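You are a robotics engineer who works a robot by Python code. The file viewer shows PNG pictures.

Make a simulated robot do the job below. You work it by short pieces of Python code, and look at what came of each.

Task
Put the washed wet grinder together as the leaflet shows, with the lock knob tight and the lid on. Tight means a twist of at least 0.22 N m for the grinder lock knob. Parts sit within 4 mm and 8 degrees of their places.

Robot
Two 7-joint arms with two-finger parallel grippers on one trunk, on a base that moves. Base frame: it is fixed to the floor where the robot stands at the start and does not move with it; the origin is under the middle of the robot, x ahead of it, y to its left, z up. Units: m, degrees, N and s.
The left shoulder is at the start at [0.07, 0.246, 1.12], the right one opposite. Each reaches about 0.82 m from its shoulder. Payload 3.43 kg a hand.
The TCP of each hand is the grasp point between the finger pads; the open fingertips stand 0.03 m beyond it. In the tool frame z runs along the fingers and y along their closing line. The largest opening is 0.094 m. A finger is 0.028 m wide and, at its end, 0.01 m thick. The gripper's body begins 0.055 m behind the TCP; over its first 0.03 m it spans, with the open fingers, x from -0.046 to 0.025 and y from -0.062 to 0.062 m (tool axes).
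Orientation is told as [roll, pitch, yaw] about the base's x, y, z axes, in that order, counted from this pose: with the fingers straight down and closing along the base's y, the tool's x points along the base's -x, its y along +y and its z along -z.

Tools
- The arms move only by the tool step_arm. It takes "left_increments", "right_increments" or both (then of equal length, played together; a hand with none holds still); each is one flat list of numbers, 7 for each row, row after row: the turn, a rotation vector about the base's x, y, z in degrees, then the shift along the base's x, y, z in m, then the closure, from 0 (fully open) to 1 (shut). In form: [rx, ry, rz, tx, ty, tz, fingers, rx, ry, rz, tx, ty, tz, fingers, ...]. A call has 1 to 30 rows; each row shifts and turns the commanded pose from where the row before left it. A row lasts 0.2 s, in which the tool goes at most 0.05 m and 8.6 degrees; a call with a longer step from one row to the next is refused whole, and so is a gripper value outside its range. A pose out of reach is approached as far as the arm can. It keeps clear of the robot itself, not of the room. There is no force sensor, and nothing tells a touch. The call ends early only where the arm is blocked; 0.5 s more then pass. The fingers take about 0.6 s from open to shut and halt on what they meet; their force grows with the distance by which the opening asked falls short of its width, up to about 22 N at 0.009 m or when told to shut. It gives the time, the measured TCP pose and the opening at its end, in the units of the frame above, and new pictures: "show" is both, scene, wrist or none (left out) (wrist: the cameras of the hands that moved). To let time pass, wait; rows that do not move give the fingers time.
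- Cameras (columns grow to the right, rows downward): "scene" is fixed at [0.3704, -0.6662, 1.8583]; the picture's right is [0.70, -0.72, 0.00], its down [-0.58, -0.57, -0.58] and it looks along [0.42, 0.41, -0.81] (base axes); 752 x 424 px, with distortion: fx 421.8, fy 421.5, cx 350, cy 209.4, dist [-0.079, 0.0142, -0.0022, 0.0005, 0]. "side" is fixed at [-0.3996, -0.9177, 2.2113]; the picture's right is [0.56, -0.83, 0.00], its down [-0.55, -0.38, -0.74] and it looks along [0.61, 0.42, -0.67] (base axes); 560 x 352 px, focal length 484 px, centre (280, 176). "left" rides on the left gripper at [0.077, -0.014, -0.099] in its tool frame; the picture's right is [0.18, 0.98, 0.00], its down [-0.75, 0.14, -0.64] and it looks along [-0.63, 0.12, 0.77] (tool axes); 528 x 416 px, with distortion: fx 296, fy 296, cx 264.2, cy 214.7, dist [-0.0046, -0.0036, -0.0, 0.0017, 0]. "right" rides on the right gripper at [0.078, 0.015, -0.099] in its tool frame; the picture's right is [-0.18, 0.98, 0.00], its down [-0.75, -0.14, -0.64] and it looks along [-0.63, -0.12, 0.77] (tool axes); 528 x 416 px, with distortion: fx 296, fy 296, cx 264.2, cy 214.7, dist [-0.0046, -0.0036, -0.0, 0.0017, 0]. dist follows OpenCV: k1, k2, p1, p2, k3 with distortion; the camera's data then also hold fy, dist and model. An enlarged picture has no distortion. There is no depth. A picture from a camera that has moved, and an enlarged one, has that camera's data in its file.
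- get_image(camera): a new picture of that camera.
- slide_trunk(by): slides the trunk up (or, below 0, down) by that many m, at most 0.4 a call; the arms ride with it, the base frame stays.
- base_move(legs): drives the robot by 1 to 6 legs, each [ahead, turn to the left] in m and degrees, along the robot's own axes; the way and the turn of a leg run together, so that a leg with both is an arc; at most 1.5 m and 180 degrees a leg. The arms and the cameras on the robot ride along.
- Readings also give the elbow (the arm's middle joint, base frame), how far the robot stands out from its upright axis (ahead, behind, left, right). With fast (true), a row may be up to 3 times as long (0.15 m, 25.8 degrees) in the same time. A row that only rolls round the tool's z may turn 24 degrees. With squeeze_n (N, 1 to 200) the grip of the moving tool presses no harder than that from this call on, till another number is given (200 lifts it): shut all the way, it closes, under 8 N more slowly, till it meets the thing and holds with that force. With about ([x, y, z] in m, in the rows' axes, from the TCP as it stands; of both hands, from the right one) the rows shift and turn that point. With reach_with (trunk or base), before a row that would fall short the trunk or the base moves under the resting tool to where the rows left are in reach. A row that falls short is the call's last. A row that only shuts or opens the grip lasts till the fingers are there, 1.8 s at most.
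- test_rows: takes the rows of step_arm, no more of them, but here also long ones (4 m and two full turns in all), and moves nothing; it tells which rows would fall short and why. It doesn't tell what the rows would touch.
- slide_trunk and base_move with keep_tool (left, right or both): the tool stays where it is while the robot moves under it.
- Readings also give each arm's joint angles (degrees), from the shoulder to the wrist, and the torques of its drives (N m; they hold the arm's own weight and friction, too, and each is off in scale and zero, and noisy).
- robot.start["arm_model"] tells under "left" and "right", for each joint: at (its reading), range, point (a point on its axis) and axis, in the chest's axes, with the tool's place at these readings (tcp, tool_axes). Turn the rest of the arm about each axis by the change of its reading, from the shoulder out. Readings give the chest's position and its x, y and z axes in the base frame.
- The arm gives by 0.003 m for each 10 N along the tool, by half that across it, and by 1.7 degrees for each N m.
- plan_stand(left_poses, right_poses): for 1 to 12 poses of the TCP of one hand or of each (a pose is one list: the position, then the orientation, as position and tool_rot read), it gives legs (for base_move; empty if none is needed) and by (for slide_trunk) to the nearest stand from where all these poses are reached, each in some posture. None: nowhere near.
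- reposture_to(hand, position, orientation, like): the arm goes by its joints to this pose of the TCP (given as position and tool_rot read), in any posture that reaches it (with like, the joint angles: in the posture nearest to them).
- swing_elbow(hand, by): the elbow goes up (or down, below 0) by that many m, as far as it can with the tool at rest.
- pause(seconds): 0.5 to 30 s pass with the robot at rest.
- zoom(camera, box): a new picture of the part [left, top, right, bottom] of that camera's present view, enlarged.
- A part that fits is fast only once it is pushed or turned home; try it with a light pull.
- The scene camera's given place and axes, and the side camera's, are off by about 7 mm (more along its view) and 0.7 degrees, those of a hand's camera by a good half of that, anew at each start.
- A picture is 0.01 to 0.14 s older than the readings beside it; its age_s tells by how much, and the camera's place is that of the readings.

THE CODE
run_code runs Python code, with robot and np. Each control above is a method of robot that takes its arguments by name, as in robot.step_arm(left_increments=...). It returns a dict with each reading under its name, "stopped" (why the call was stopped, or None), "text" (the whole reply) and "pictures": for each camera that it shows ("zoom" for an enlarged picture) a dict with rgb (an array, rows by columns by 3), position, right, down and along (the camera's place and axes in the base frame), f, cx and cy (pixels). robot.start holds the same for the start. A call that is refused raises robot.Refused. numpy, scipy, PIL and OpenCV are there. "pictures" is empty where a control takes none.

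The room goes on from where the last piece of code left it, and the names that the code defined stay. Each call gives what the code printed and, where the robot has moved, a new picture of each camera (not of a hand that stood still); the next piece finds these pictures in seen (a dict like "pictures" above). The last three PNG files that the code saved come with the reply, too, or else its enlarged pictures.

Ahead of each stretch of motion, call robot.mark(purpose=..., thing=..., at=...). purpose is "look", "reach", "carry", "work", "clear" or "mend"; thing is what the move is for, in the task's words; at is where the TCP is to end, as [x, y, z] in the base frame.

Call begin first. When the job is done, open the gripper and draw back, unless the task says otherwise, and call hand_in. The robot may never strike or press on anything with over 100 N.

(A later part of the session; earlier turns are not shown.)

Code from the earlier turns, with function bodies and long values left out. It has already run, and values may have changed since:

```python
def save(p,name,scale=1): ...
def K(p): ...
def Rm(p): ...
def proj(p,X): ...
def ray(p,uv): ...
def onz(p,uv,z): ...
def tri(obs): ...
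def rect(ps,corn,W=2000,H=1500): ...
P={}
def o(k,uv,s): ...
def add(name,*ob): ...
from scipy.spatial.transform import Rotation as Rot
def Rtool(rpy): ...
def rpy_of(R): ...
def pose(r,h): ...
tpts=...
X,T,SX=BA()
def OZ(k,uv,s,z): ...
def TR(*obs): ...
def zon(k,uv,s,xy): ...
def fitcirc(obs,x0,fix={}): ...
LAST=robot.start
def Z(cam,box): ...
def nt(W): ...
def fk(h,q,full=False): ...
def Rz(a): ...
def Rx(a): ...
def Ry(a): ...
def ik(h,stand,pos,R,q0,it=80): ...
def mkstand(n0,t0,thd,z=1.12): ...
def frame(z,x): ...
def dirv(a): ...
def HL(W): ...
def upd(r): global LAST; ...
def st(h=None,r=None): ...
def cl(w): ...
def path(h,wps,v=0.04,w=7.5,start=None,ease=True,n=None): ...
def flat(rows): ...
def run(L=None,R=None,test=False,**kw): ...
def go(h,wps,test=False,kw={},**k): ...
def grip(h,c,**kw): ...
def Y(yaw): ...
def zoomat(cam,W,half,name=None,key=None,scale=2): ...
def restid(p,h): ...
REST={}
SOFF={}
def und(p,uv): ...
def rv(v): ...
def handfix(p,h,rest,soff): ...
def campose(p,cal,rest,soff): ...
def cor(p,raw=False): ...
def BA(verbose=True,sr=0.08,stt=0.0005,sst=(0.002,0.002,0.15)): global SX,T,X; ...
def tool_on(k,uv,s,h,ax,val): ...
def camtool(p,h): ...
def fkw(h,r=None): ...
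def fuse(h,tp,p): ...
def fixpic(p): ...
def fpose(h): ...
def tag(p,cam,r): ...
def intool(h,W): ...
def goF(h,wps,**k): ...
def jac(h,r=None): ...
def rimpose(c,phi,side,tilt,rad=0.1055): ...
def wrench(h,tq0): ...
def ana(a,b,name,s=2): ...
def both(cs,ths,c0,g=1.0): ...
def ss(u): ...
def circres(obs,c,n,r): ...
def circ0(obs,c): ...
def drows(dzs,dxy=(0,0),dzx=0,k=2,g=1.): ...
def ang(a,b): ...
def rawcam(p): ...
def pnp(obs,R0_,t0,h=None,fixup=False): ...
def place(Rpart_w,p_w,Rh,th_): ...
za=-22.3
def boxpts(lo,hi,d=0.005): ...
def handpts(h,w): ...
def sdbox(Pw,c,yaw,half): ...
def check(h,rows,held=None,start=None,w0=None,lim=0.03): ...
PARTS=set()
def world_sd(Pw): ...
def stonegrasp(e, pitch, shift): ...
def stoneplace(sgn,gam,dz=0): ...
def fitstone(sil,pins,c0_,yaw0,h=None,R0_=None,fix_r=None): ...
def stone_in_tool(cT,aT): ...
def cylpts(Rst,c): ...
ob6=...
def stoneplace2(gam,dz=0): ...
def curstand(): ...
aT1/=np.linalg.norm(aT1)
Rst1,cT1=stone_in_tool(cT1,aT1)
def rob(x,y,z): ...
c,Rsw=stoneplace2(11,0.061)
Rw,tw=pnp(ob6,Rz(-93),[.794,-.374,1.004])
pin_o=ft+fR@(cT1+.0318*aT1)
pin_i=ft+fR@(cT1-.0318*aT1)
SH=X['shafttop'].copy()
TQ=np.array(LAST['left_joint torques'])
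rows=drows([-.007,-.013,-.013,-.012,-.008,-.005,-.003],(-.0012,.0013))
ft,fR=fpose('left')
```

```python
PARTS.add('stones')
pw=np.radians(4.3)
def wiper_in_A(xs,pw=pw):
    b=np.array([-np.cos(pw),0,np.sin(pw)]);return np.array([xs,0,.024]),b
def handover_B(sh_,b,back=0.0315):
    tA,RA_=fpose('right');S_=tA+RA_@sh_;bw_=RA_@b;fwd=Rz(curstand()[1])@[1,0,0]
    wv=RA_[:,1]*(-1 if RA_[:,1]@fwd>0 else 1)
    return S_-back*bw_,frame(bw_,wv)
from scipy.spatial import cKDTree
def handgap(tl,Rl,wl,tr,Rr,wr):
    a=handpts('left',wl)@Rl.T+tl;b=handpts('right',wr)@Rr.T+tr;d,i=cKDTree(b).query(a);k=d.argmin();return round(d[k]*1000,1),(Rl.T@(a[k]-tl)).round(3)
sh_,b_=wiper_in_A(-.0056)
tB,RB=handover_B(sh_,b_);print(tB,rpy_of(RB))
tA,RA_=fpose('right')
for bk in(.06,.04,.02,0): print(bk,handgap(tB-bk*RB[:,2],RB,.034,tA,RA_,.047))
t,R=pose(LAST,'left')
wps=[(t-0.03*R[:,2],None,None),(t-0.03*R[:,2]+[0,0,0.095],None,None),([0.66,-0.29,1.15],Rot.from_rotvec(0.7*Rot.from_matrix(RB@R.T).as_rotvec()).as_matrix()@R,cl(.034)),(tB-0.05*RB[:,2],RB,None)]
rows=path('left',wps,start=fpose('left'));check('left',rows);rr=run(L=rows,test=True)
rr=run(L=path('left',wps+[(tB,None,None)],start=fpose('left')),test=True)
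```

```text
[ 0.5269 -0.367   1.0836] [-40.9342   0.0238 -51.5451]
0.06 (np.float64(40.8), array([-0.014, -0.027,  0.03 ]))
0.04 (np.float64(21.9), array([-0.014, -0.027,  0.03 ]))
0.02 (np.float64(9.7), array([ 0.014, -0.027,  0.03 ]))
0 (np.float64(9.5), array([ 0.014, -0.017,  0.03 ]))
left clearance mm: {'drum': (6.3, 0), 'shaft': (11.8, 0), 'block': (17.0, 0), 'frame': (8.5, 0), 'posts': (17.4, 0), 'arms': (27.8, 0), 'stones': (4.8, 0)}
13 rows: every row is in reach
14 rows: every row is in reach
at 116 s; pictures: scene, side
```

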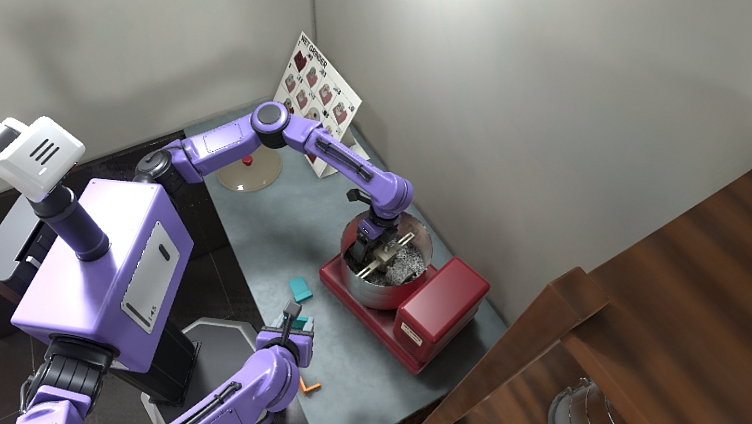

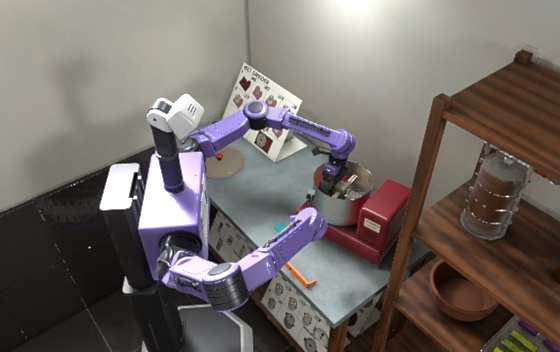

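```python
def gaps(Lr=None,Rr=None,wl=None,wr=None):
    tl,Rl=fpose('left');tr,Rr_=fpose('right');out=[];n=max(len(Lr or []),len(Rr or []));a=LAST['left_width'];b=LAST['right_width']
    for i in range(n):
        if Lr and i<len(Lr): tl=tl+Lr[i][3:6];Rl=rv(np.radians(Lr[i][:3]))@Rl;a=wl or (1-Lr[i][6])*.094
        if Rr and i<len(Rr): tr=tr+Rr[i][3:6];Rr_=rv(np.radians(Rr[i][:3]))@Rr_;b=wr or (1-Rr[i][6])*.094
        out.append(float(handgap(tl,Rl,a,tr,Rr_,b)[0]))
    print('hand gap',out);return min(out)
if gaps(rows)>20:
    robot.mark(purpose='reach',thing='wiper',at=list(map(float,tB)))
    run(L=rows);st()
    zoomat('left',tA+RA_@sh_,90,'a.png','l41')
    zoomat('scene',[SH[0],SH[1],0.99],62,'b.png','s41',1.6)
    P['r41']=Z('right',[130,0,400,260]);save(P['r41'],'c.png',2)
    zoomat('side',[SH[0],SH[1],0.99],46,None,'d41',2)
```

```text
hand gap [222.0, 218.5, 216.5, 210.4, 188.6, 169.3, 153.1, 140.6, 127.8, 94.3, 63.5, 41.3, 31.3]
left [ 0.5525 -0.3461  1.1232] [-40.6, -0.4, -51.6] w 0.0339 q [124.6, 40.2, 75.2, 107.9, -25.5, -63.5, 74.7] tq [12.78, -1.36, 8.51, -3.73, 0.41, 0.56, 0.08] el [0.7695, 0.0412, 1.2493]
right [ 0.5001 -0.3882  1.0809] [0.0, 44.8, -141.4] w 0.0473 q [144.3, 45.9, 44.2, 115.6, -5.7, -52.1, 133.7] tq [11.68, -2.02, 7.32, -4.35, 0.57, 0.51, -0.02] el [0.0666, -0.4401, 1.2856]
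at 119 s; pictures: scene, left, side, a.png, b.png, c.png
```

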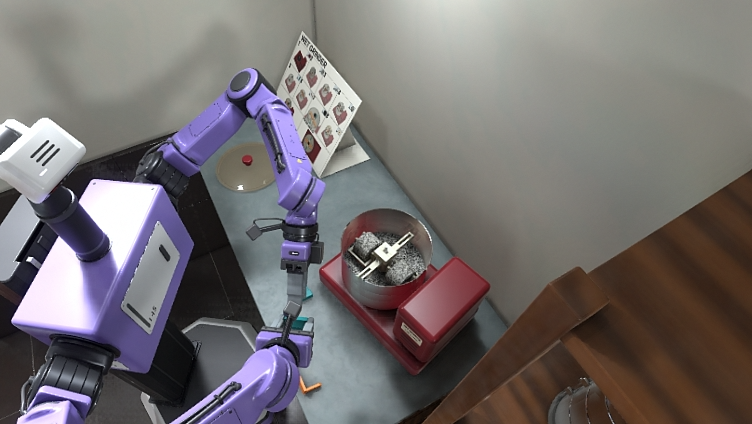

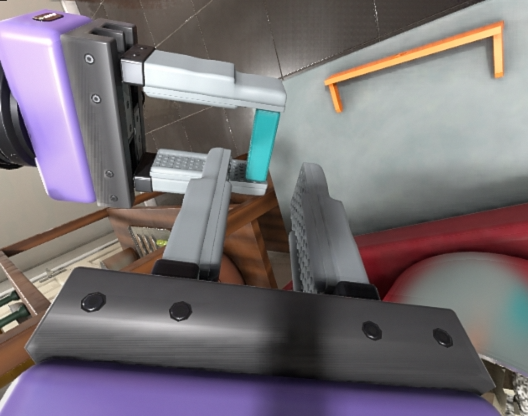

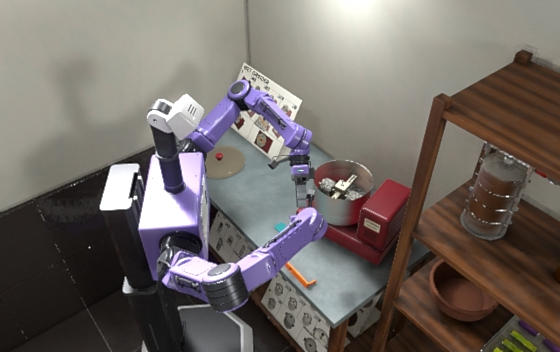

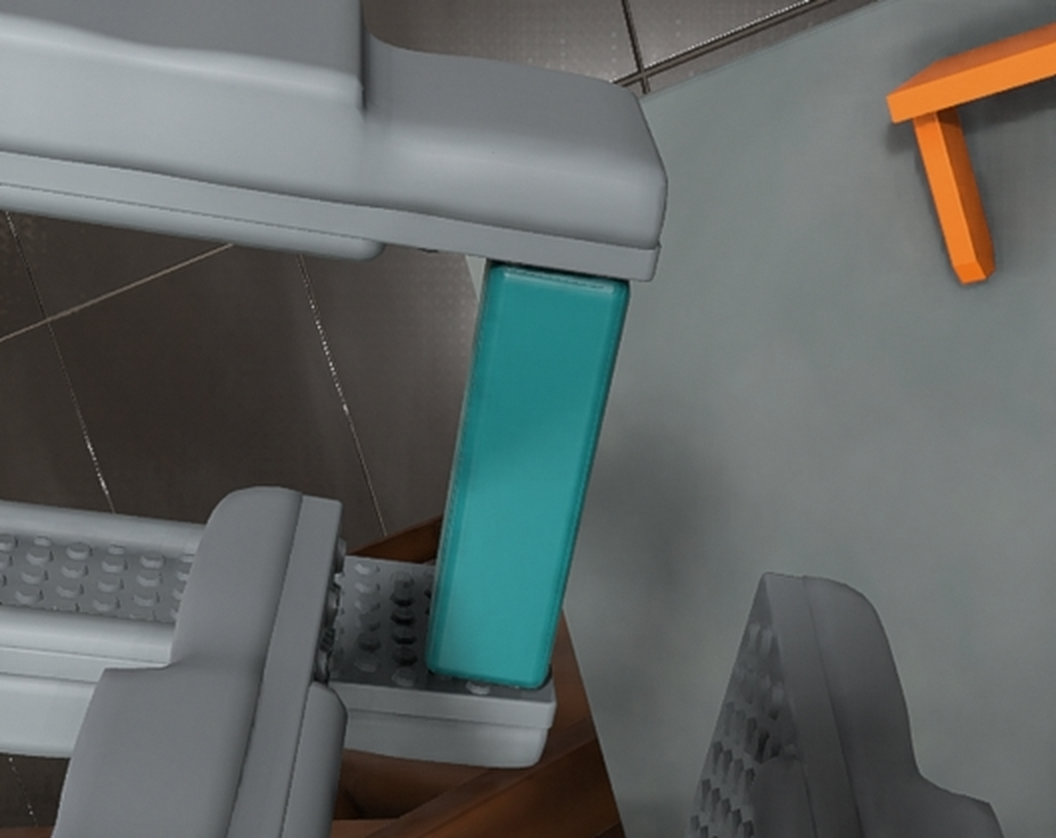

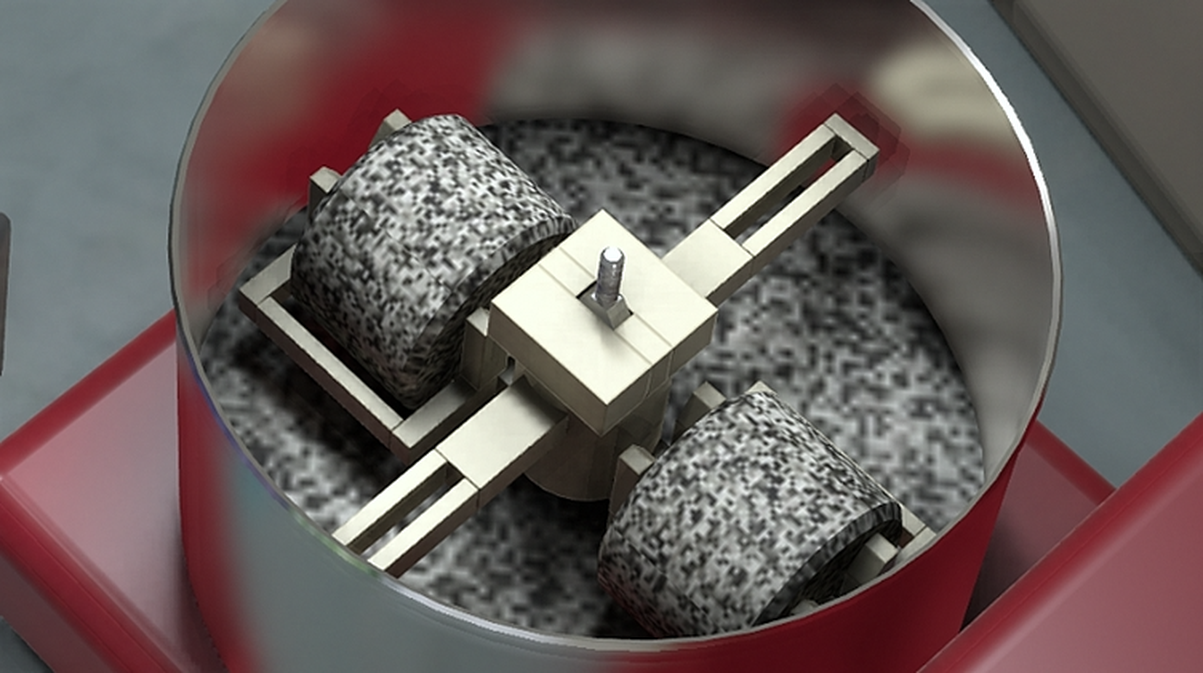

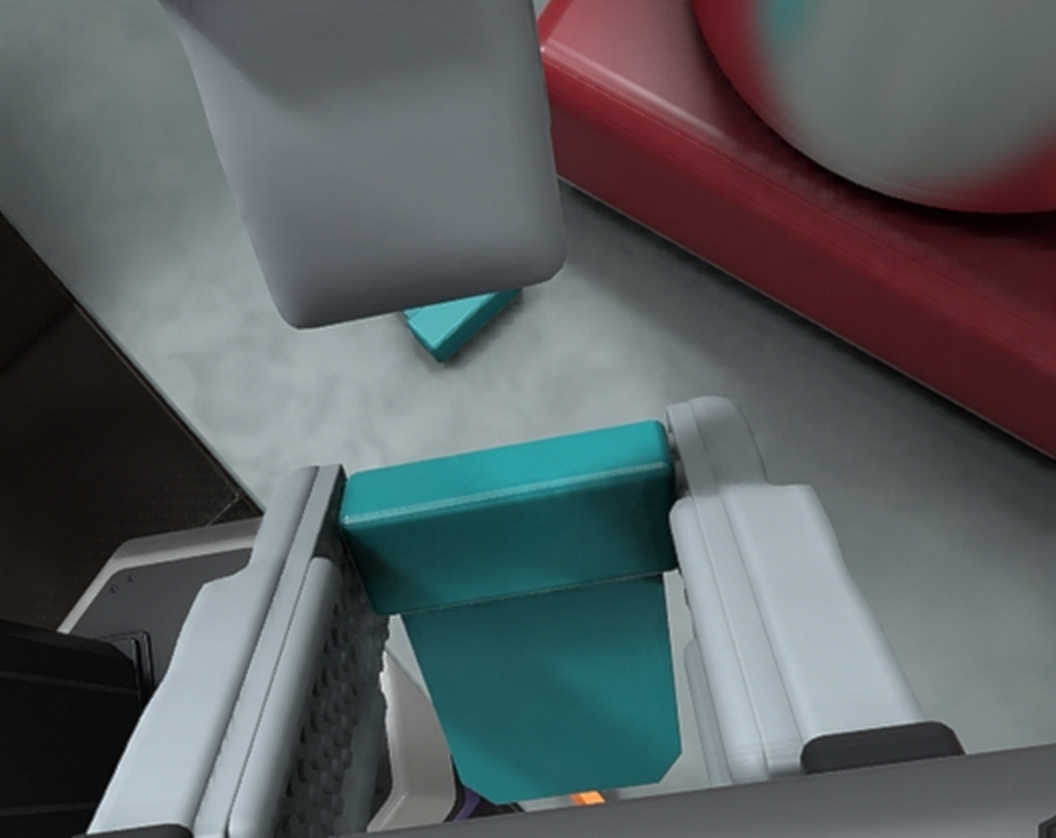

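```python
tl,Rl=fpose('left');tA,RA_=fpose('right')
top=tA+RA_@(sh_-0.0177*b_);pred=Rl.T@(top-tl)*1000;print('pred head top centre',pred,Rl.T@RA_@b_)
cs_=[tool_on('l41',u,2,'left',2,pred[2]+1) for u in[(491,262),(630,281),(548,688),(428,676)]];print(cs_,np.mean(cs_,0))
print('A pad corners',[tool_on('l41',u,2,'left',2,(Rl.T@(tA+RA_@[.014,s*.024,.03]-tl))[2]*1000) for u,s in[((652,281),-1),((555,703),1)]],[Rl.T@(tA+RA_@[.014,s*.0242,.03]-tl)*1000 for s in(-1,1)])
```

```text
pred head top centre [-0.6009  0.1735 65.0944] [ 0.0051 -0.0063  1.    ]
[array([21.9864, -7.8955, 66.0944]), array([22.6058,  5.5897, 66.0944]), array([-24.7198,   6.4816,  66.0944]), array([-25.5922,  -7.1605,  66.0944])] [-1.43   -0.7462 66.0944]
A pad corners [array([23.8745,  7.343 , 63.6228]), array([-25.1191,   7.3487,  63.8694])] [array([23.6263,  7.5224, 63.6218]), array([-24.7726,   7.7471,  63.8704])]
at 119 s; pictures: none, as the robot has not moved
```

```python
g=tl+Rl@np.array([-.0008,-.0006,.0513])
rows=path('left',[(g,None,None)],start=(tl,Rl),n=5);gaps(rows)
run(L=rows);st('left')
P['l42']=Z('left',[170,90,370,250])
grip('left',1.0,squeeze_n=12)
P['l43']=Z('left',[170,90,370,250]);save(P['l43'],'a.png',2)
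P['r43']=Z('right',[130,40,400,260]);save(P['r43'],'b.png',2)
```

```text
hand gap [24.7, 12.9, 9.6, 9.7, 9.6]
left [ 0.5259 -0.3671  1.084 ] [-40.9, -0.3, -51.6] w 0.0339 q [121.0, 35.0, 73.6, 107.9, -31.5, -55.6, 74.4] tq [13.6, -1.32, 8.41, -3.5, 0.41, 0.59, 0.1] el [0.7639, 0.0118, 1.244]
left [ 0.5246 -0.3675  1.0828] [-40.9, -0.3, -51.6] w 0.0133 q [121.0, 34.9, 73.6, 107.7, -31.4, -55.6, 74.3] tq [14.19, -0.14, 7.5, -3.45, 0.3, 0.23, 0.05] el [0.7639, 0.0118, 1.244]
at 123 s; pictures: scene, left, side, a.png, b.png
```

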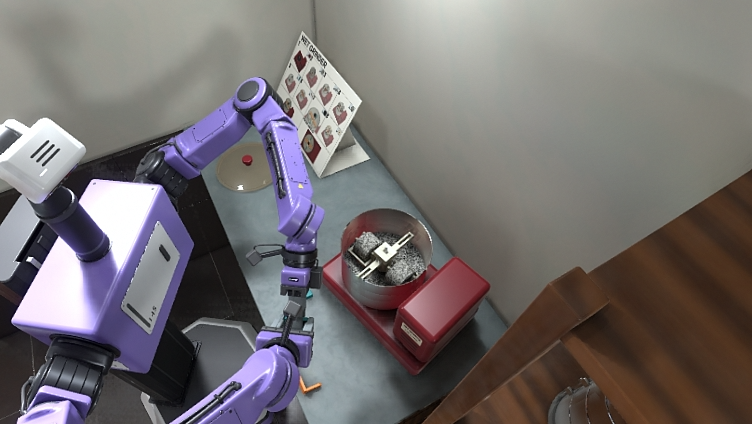

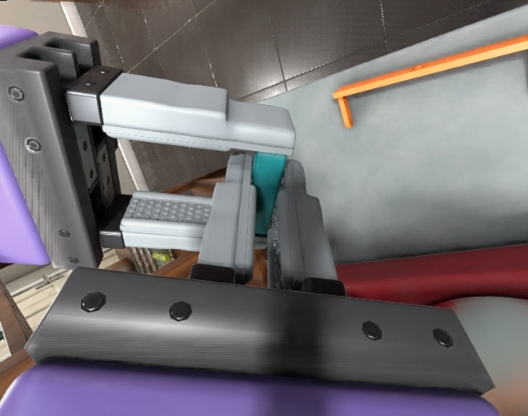

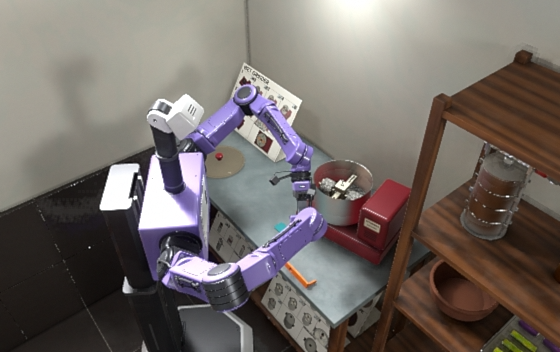

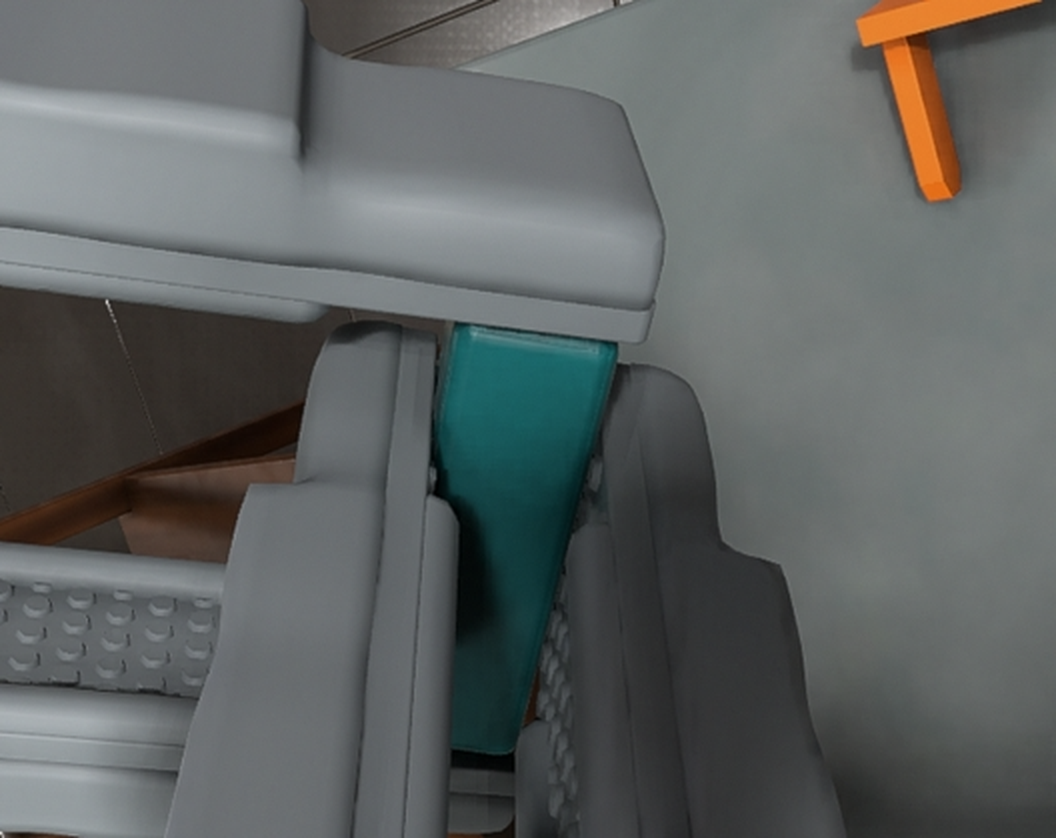

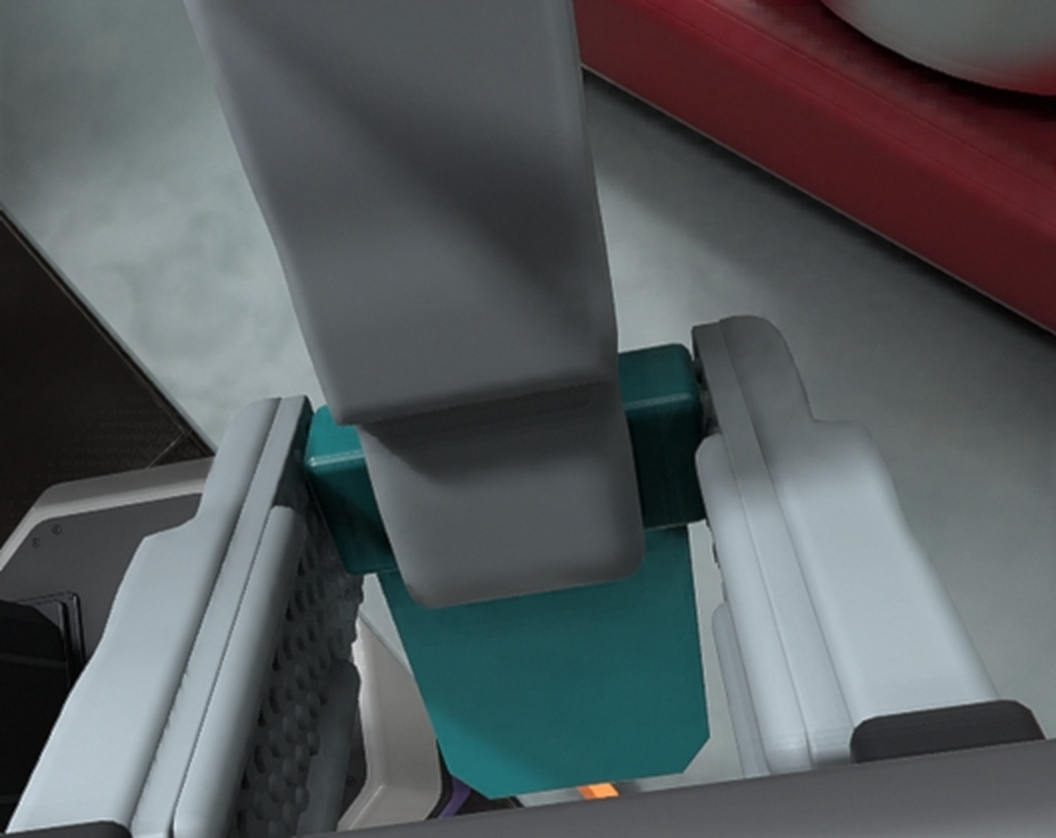

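```python
robot.mark(purpose='clear',thing='wiper',at=[0.48,-0.405,1.10])
run(R=[[0]*6+[cl(0.063)]]);st()
P['l44']=Z('left',[170,90,370,250]);ana('l43','l44','a.png')
ob7=[('s41',(490,301),1.6,(-20,-20,0)),('s41',(603,209),1.6,(-20,20,0)),('s41',(716,309),1.6,(20,20,0)),('s41',(606,405),1.6,(20,-20,0)),('s41',(835,113),1.6,(-7.85,98.9,za)),('s41',(879,150),1.6,(7.85,98.9,za)),('s41',(479,487),1.6,(7.85,-50,za)),('s41',(437,449),1.6,(-7.85,-50,za)),('s41',(240,290),1.6,(-88.1,-41.1,-54.3))]
Rw,tw=pnp(ob7,Rz(-93),[.794,-.374,1.004]);Rw,tw=pnp(ob7,Rz(-93),[.794,-.374,1.004],fixup=True)
save(P['d41'],'b.png',2)
w2=[OZ('l38w',u,2,z) for u,z in[((210,295),.8315),((682,590),.8315),((625,743),.8328),((165,466),.8328)]];W2=np.mean(w2,0);print(w2,W2,ang(w2[0],w2[1]),ang(w2[3],w2[2]))
```

```text
left [ 0.5267 -0.3673  1.0839] [-40.9, -0.3, -51.6] w 0.0133 q [120.9, 35.0, 73.6, 107.8, -31.4, -55.7, 74.2] tq [14.01, -1.23, 8.73, -3.48, 0.45, 0.57, 0.05] el [0.7668, 0.0165, 1.245]
right [ 0.5008 -0.3885  1.0801] [0.0, 44.8, -141.5] w 0.0631 q [144.3, 45.7, 44.2, 115.5, -5.7, -52.1, 133.8] tq [11.68, -1.89, 6.99, -4.33, 0.54, 0.47, -0.03] el [0.0686, -0.4415, 1.2848]
pnp res mm 0.56 rot [0.07 0.87 0.67] t [ 796.5 -371.1  997.8]
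pnp res mm 1.24 rot [0.   0.   0.49] t [ 798.8 -369.3  992.3]
[array([ 0.5993, -0.2345,  0.8315]), array([ 0.644 , -0.2493,  0.8315]), array([ 0.6384, -0.2655,  0.8328]), array([ 0.594 , -0.2509,  0.8328])] [ 0.6189 -0.25    0.8321] -18.324922406444607 -18.15511243147497
at 124 s; pictures: scene, right, side, a.png, b.png
```

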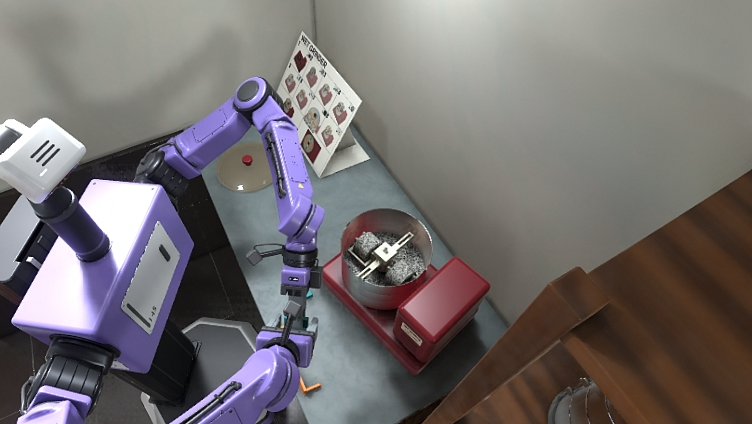

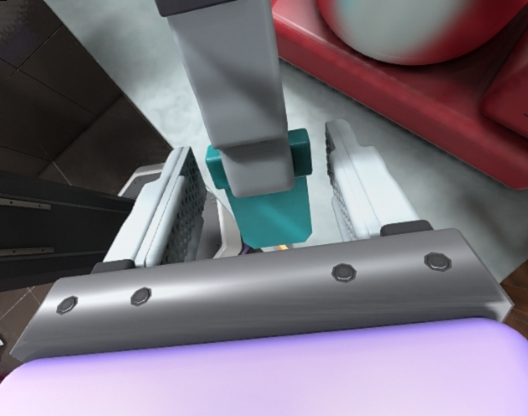

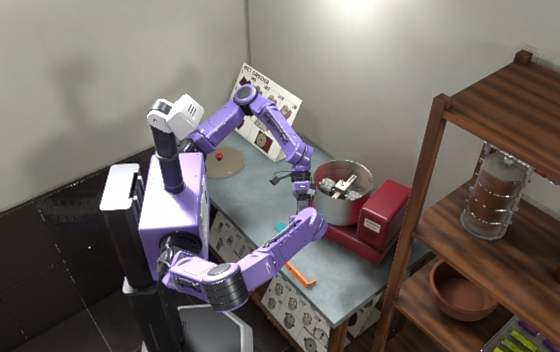

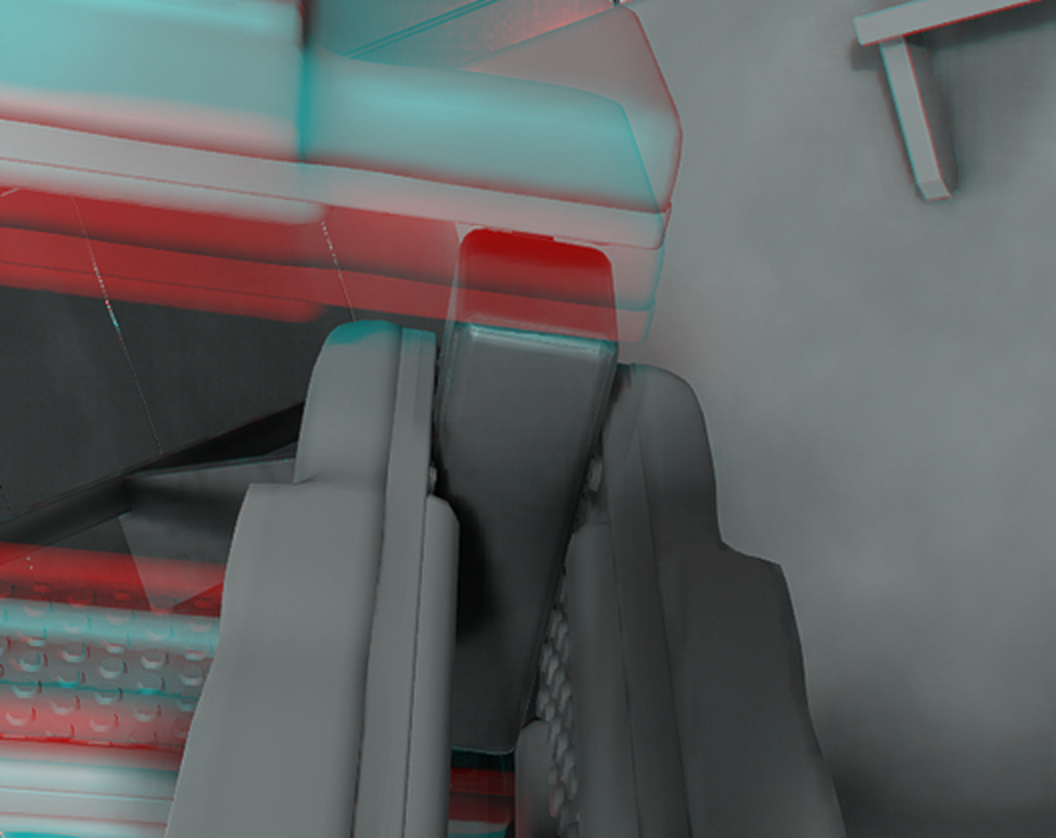

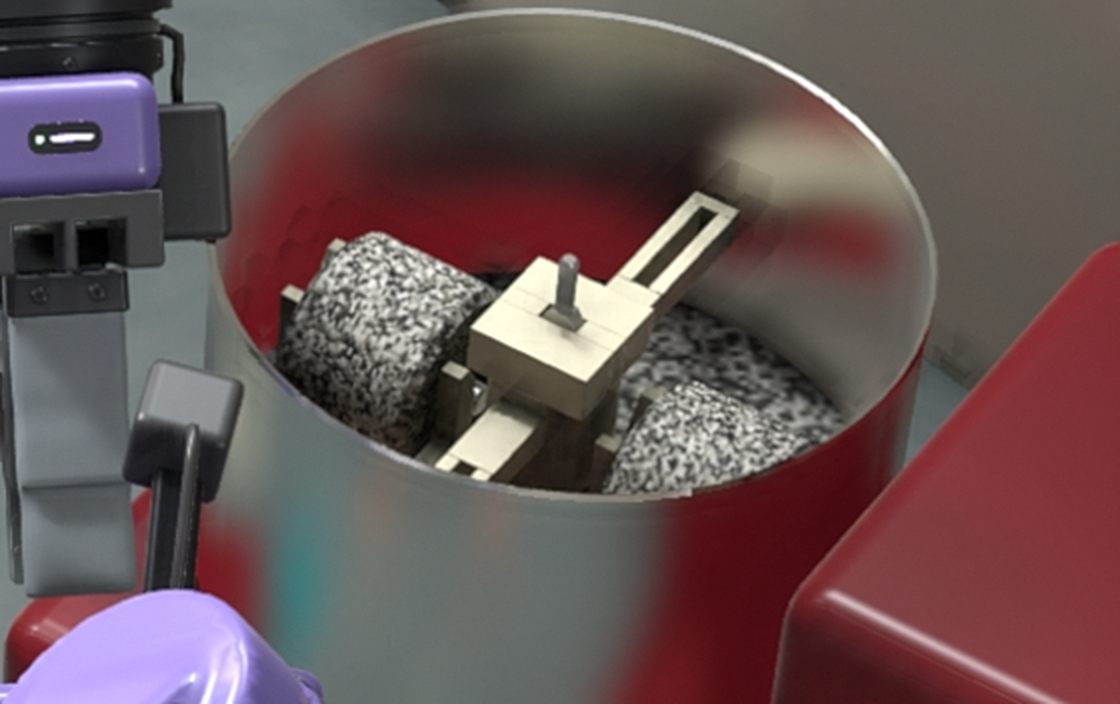

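```python
p=robot.get_image(camera='scene')['pictures']['scene'];P['s44']=p;save(p,'a.png',2)
p=robot.get_image(camera='left')['pictures']['left'];P['l44f']=p;save(p,'b.png',2)
p=robot.get_image(camera='right')['pictures']['right'];P['r44f']=p;save(p,'c.png',2)
```

```text
at 124 s; pictures: a.png, b.png, c.png
```

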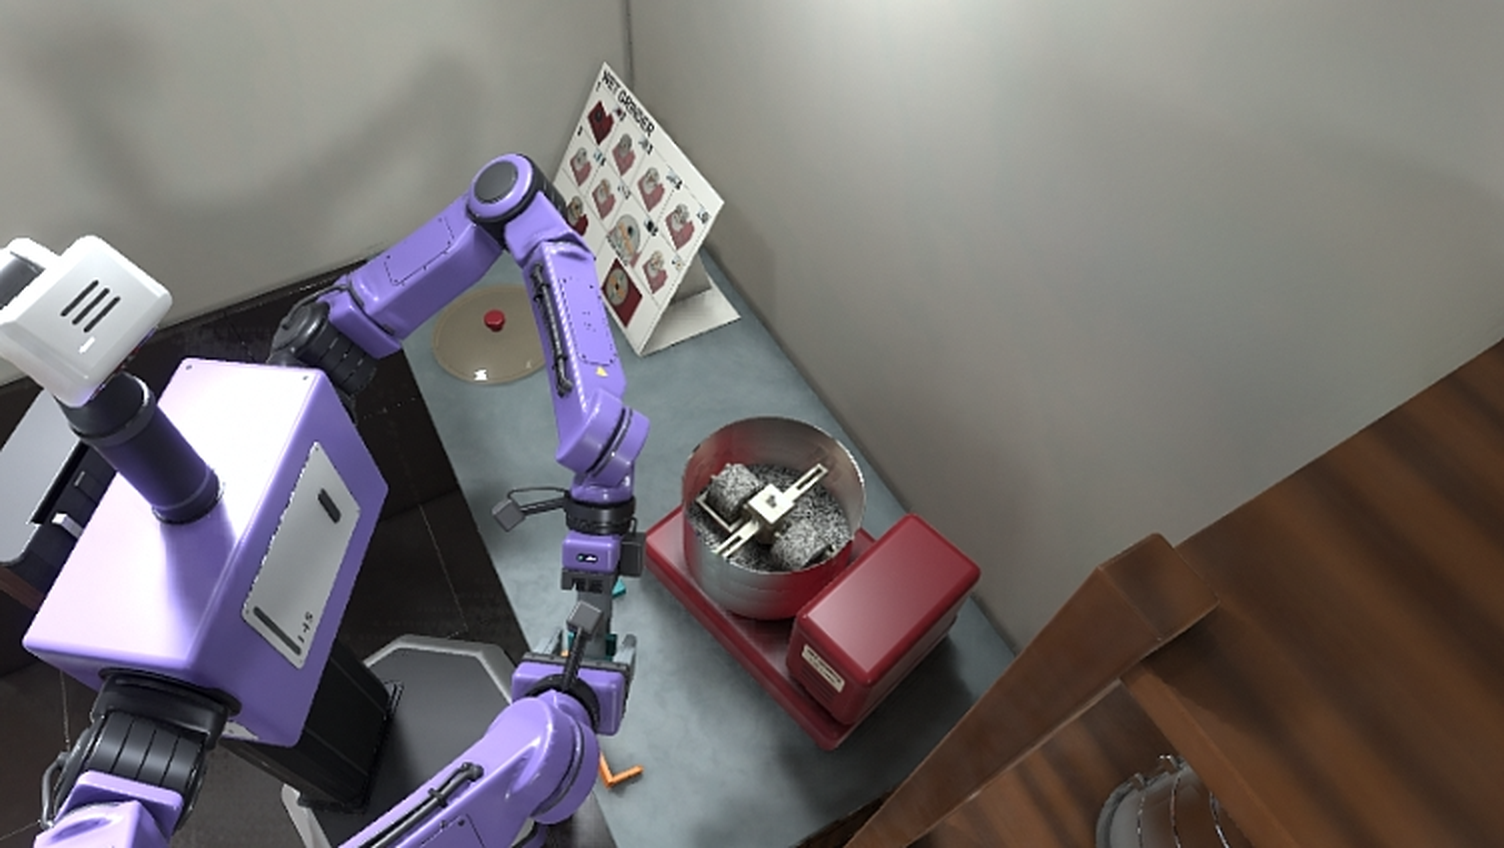

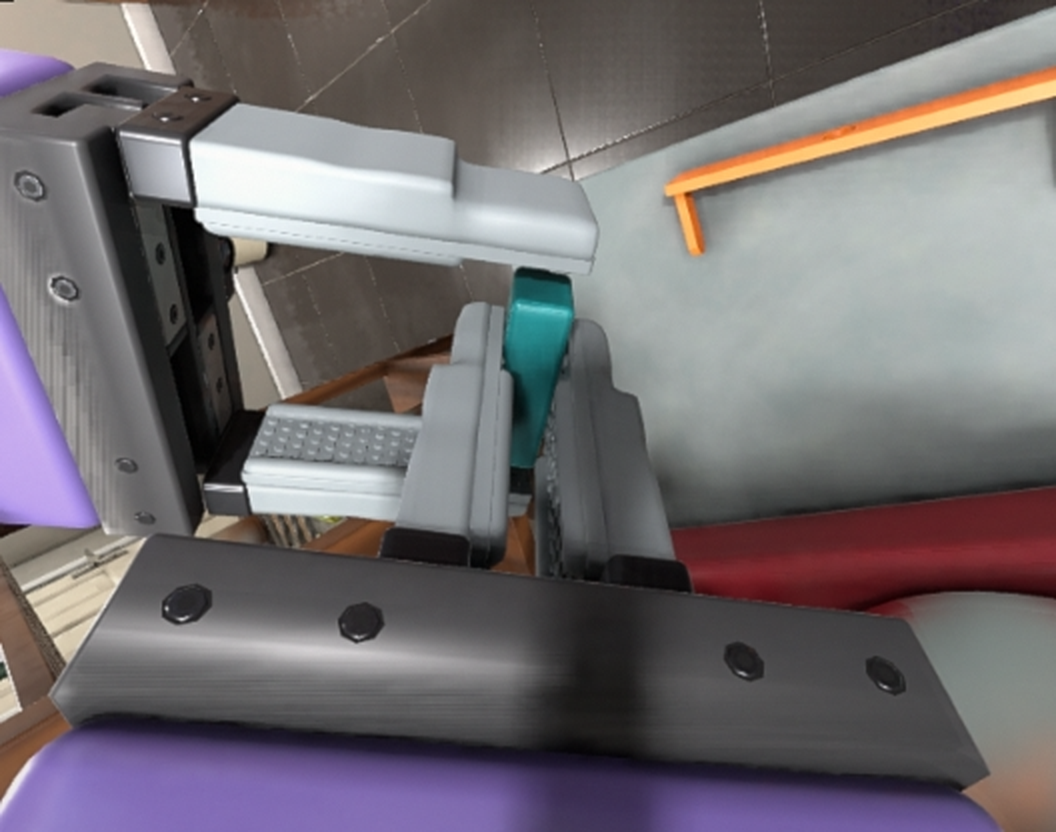

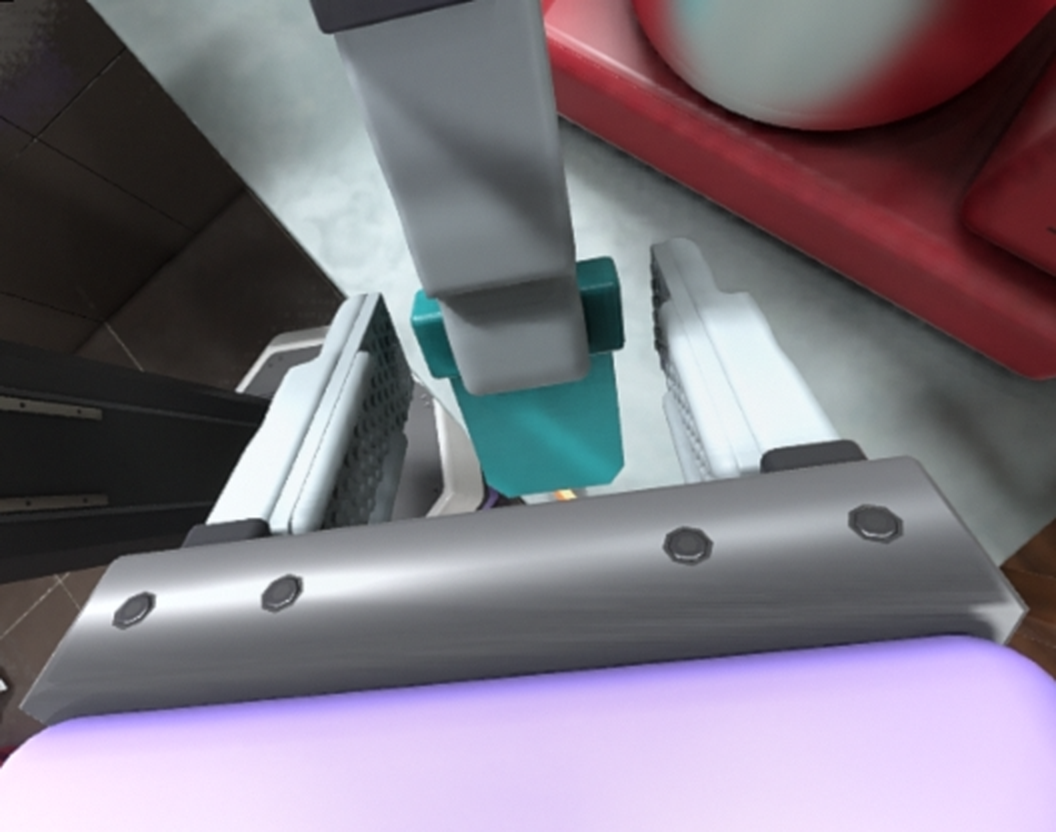

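```python
from scipy.spatial import cKDTree
WIP=np.vstack([boxpts((-.024,-.007,.014),(.024,.007,.0315),.004),boxpts((-.021,-.002,.0315),(.021,.002,.0845),.004)])
vy=-2.4
SHc=np.array([0.7936,-0.3734])
FAR=np.r_[SHc+0.072*dirv(vy)[:2],0];NEAR=np.r_[SHc-0.072*dirv(vy)[:2],0]
print(FAR,NEAR)
tl,Rl=fpose('left');tr,Rr=fpose('right')
Rrows=path('right',[(tr-0.05*Rr[:,2],None,None)],v=0.025,start=(tr,Rr))
def mixR(A,B,a): return Rot.from_rotvec(a*Rot.from_matrix(B@A.T).as_rotvec()).as_matrix()@A
Rf=Y(vy)
Lrows=path('left',[(tl+[0.03,0.015,0.02],mixR(Rl,Rf,.15),None),([0.66,-0.36,1.138],mixR(Rl,Rf,.7),None),([0.80,-0.374,1.135],Rf,None),([FAR[0]-0.012,FAR[1],1.105],Rf,None),([FAR[0],FAR[1],1.078],Rf,None)],v=0.035,w=6.5,start=(tl,Rl))
print(len(Rrows),len(Lrows))
tr2=tr-0.05*Rr[:,2];RP=handpts('right',.063)@Rr.T+tr2;T_=cKDTree(RP)
t,R=tl.copy(),Rl.copy();g=[]
for r in [[0]*7]+Lrows:
    t=t+r[3:6];R=rv(np.radians(r[:3]))@R
    g.append((round(T_.query(WIP@R.T+t)[0].min()*1000),round(T_.query(handpts('left',.0133)@R.T+t)[0].min()*1000)))
print(g)
check('left',Lrows,held=WIP,start=(tl,Rl),w0=.0133)
run(L=[[0]*6+[1]]*len(Rrows)+Lrows,R=Rrows,test=True)
```

```text
[ 0.8655 -0.3764  0.    ] [ 0.7217 -0.3704  0.    ]
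4 15
[(36, 27), (40, 34), (52, 46), (66, 57), (75, 68), (86, 82), (100, 99), (116, 112), (141, 123), (173, 142), (206, 165), (240, 193), (272, 222), (301, 247), (317, 252), (323, 252)]
left clearance mm: {'held-drum': (12.1, 14), 'held-shaft': (11.7, 12), 'held-block': (21.6, 13), 'held-arms': (11.5, 14), 'drum': (22.4, 14)}
19 rows: every row is in reach
at 124 s; pictures: scene, side
```

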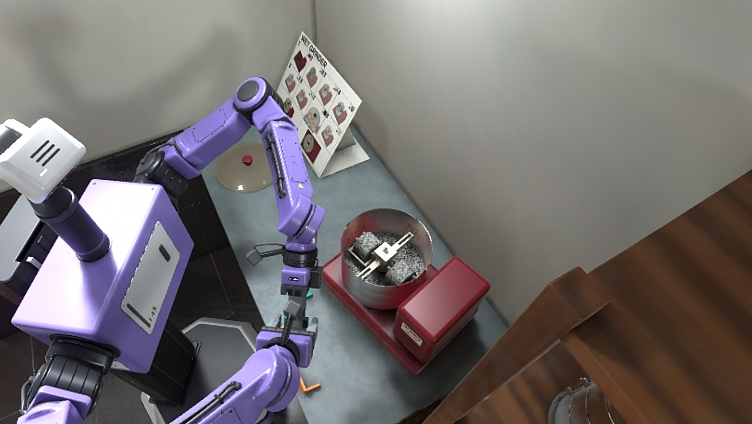

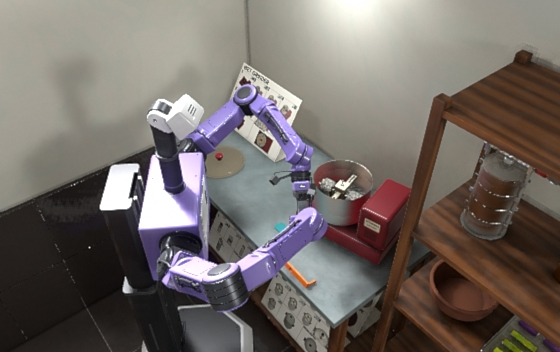

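```python
robot.mark(purpose='clear',thing='wiper',at=[float(x) for x in tr2])
run(R=Rrows);st('right')
robot.mark(purpose='carry',thing='wiper',at=[float(FAR[0]),float(FAR[1]),1.013])
r=run(L=Lrows);st('left');print(r['stopped'])
P['l45']=Z('left',[170,90,370,250]);save(P['l45'],'a.png',2)
zoomat('scene',[FAR[0]-.02,FAR[1],1.0],55,'b.png','s45',2)
zoomat('side',[FAR[0]-.02,FAR[1],1.0],45,'c.png','d45',2)
```

```text
right [ 0.474  -0.4108  1.1157] [0.1, 44.8, -141.5] w 0.0631 q [150.0, 50.3, 42.4, 113.5, -2.1, -62.0, 136.4] tq [10.74, -3.76, 6.92, -4.73, 0.62, 0.4, -0.11] el [0.0391, -0.4342, 1.285]
left [ 0.8646 -0.3782  1.0763] [0.1, 0.1, -2.2] w 0.0133 q [117.5, 13.3, 48.2, 38.3, -10.3, -112.5, 101.6] tq [19.81, -1.41, 4.24, -4.77, 0.1, 0.07, 0.04] el [0.715, -0.0775, 1.2363]
None
at 129 s; pictures: scene, right, left, side, a.png, b.png, c.png
```

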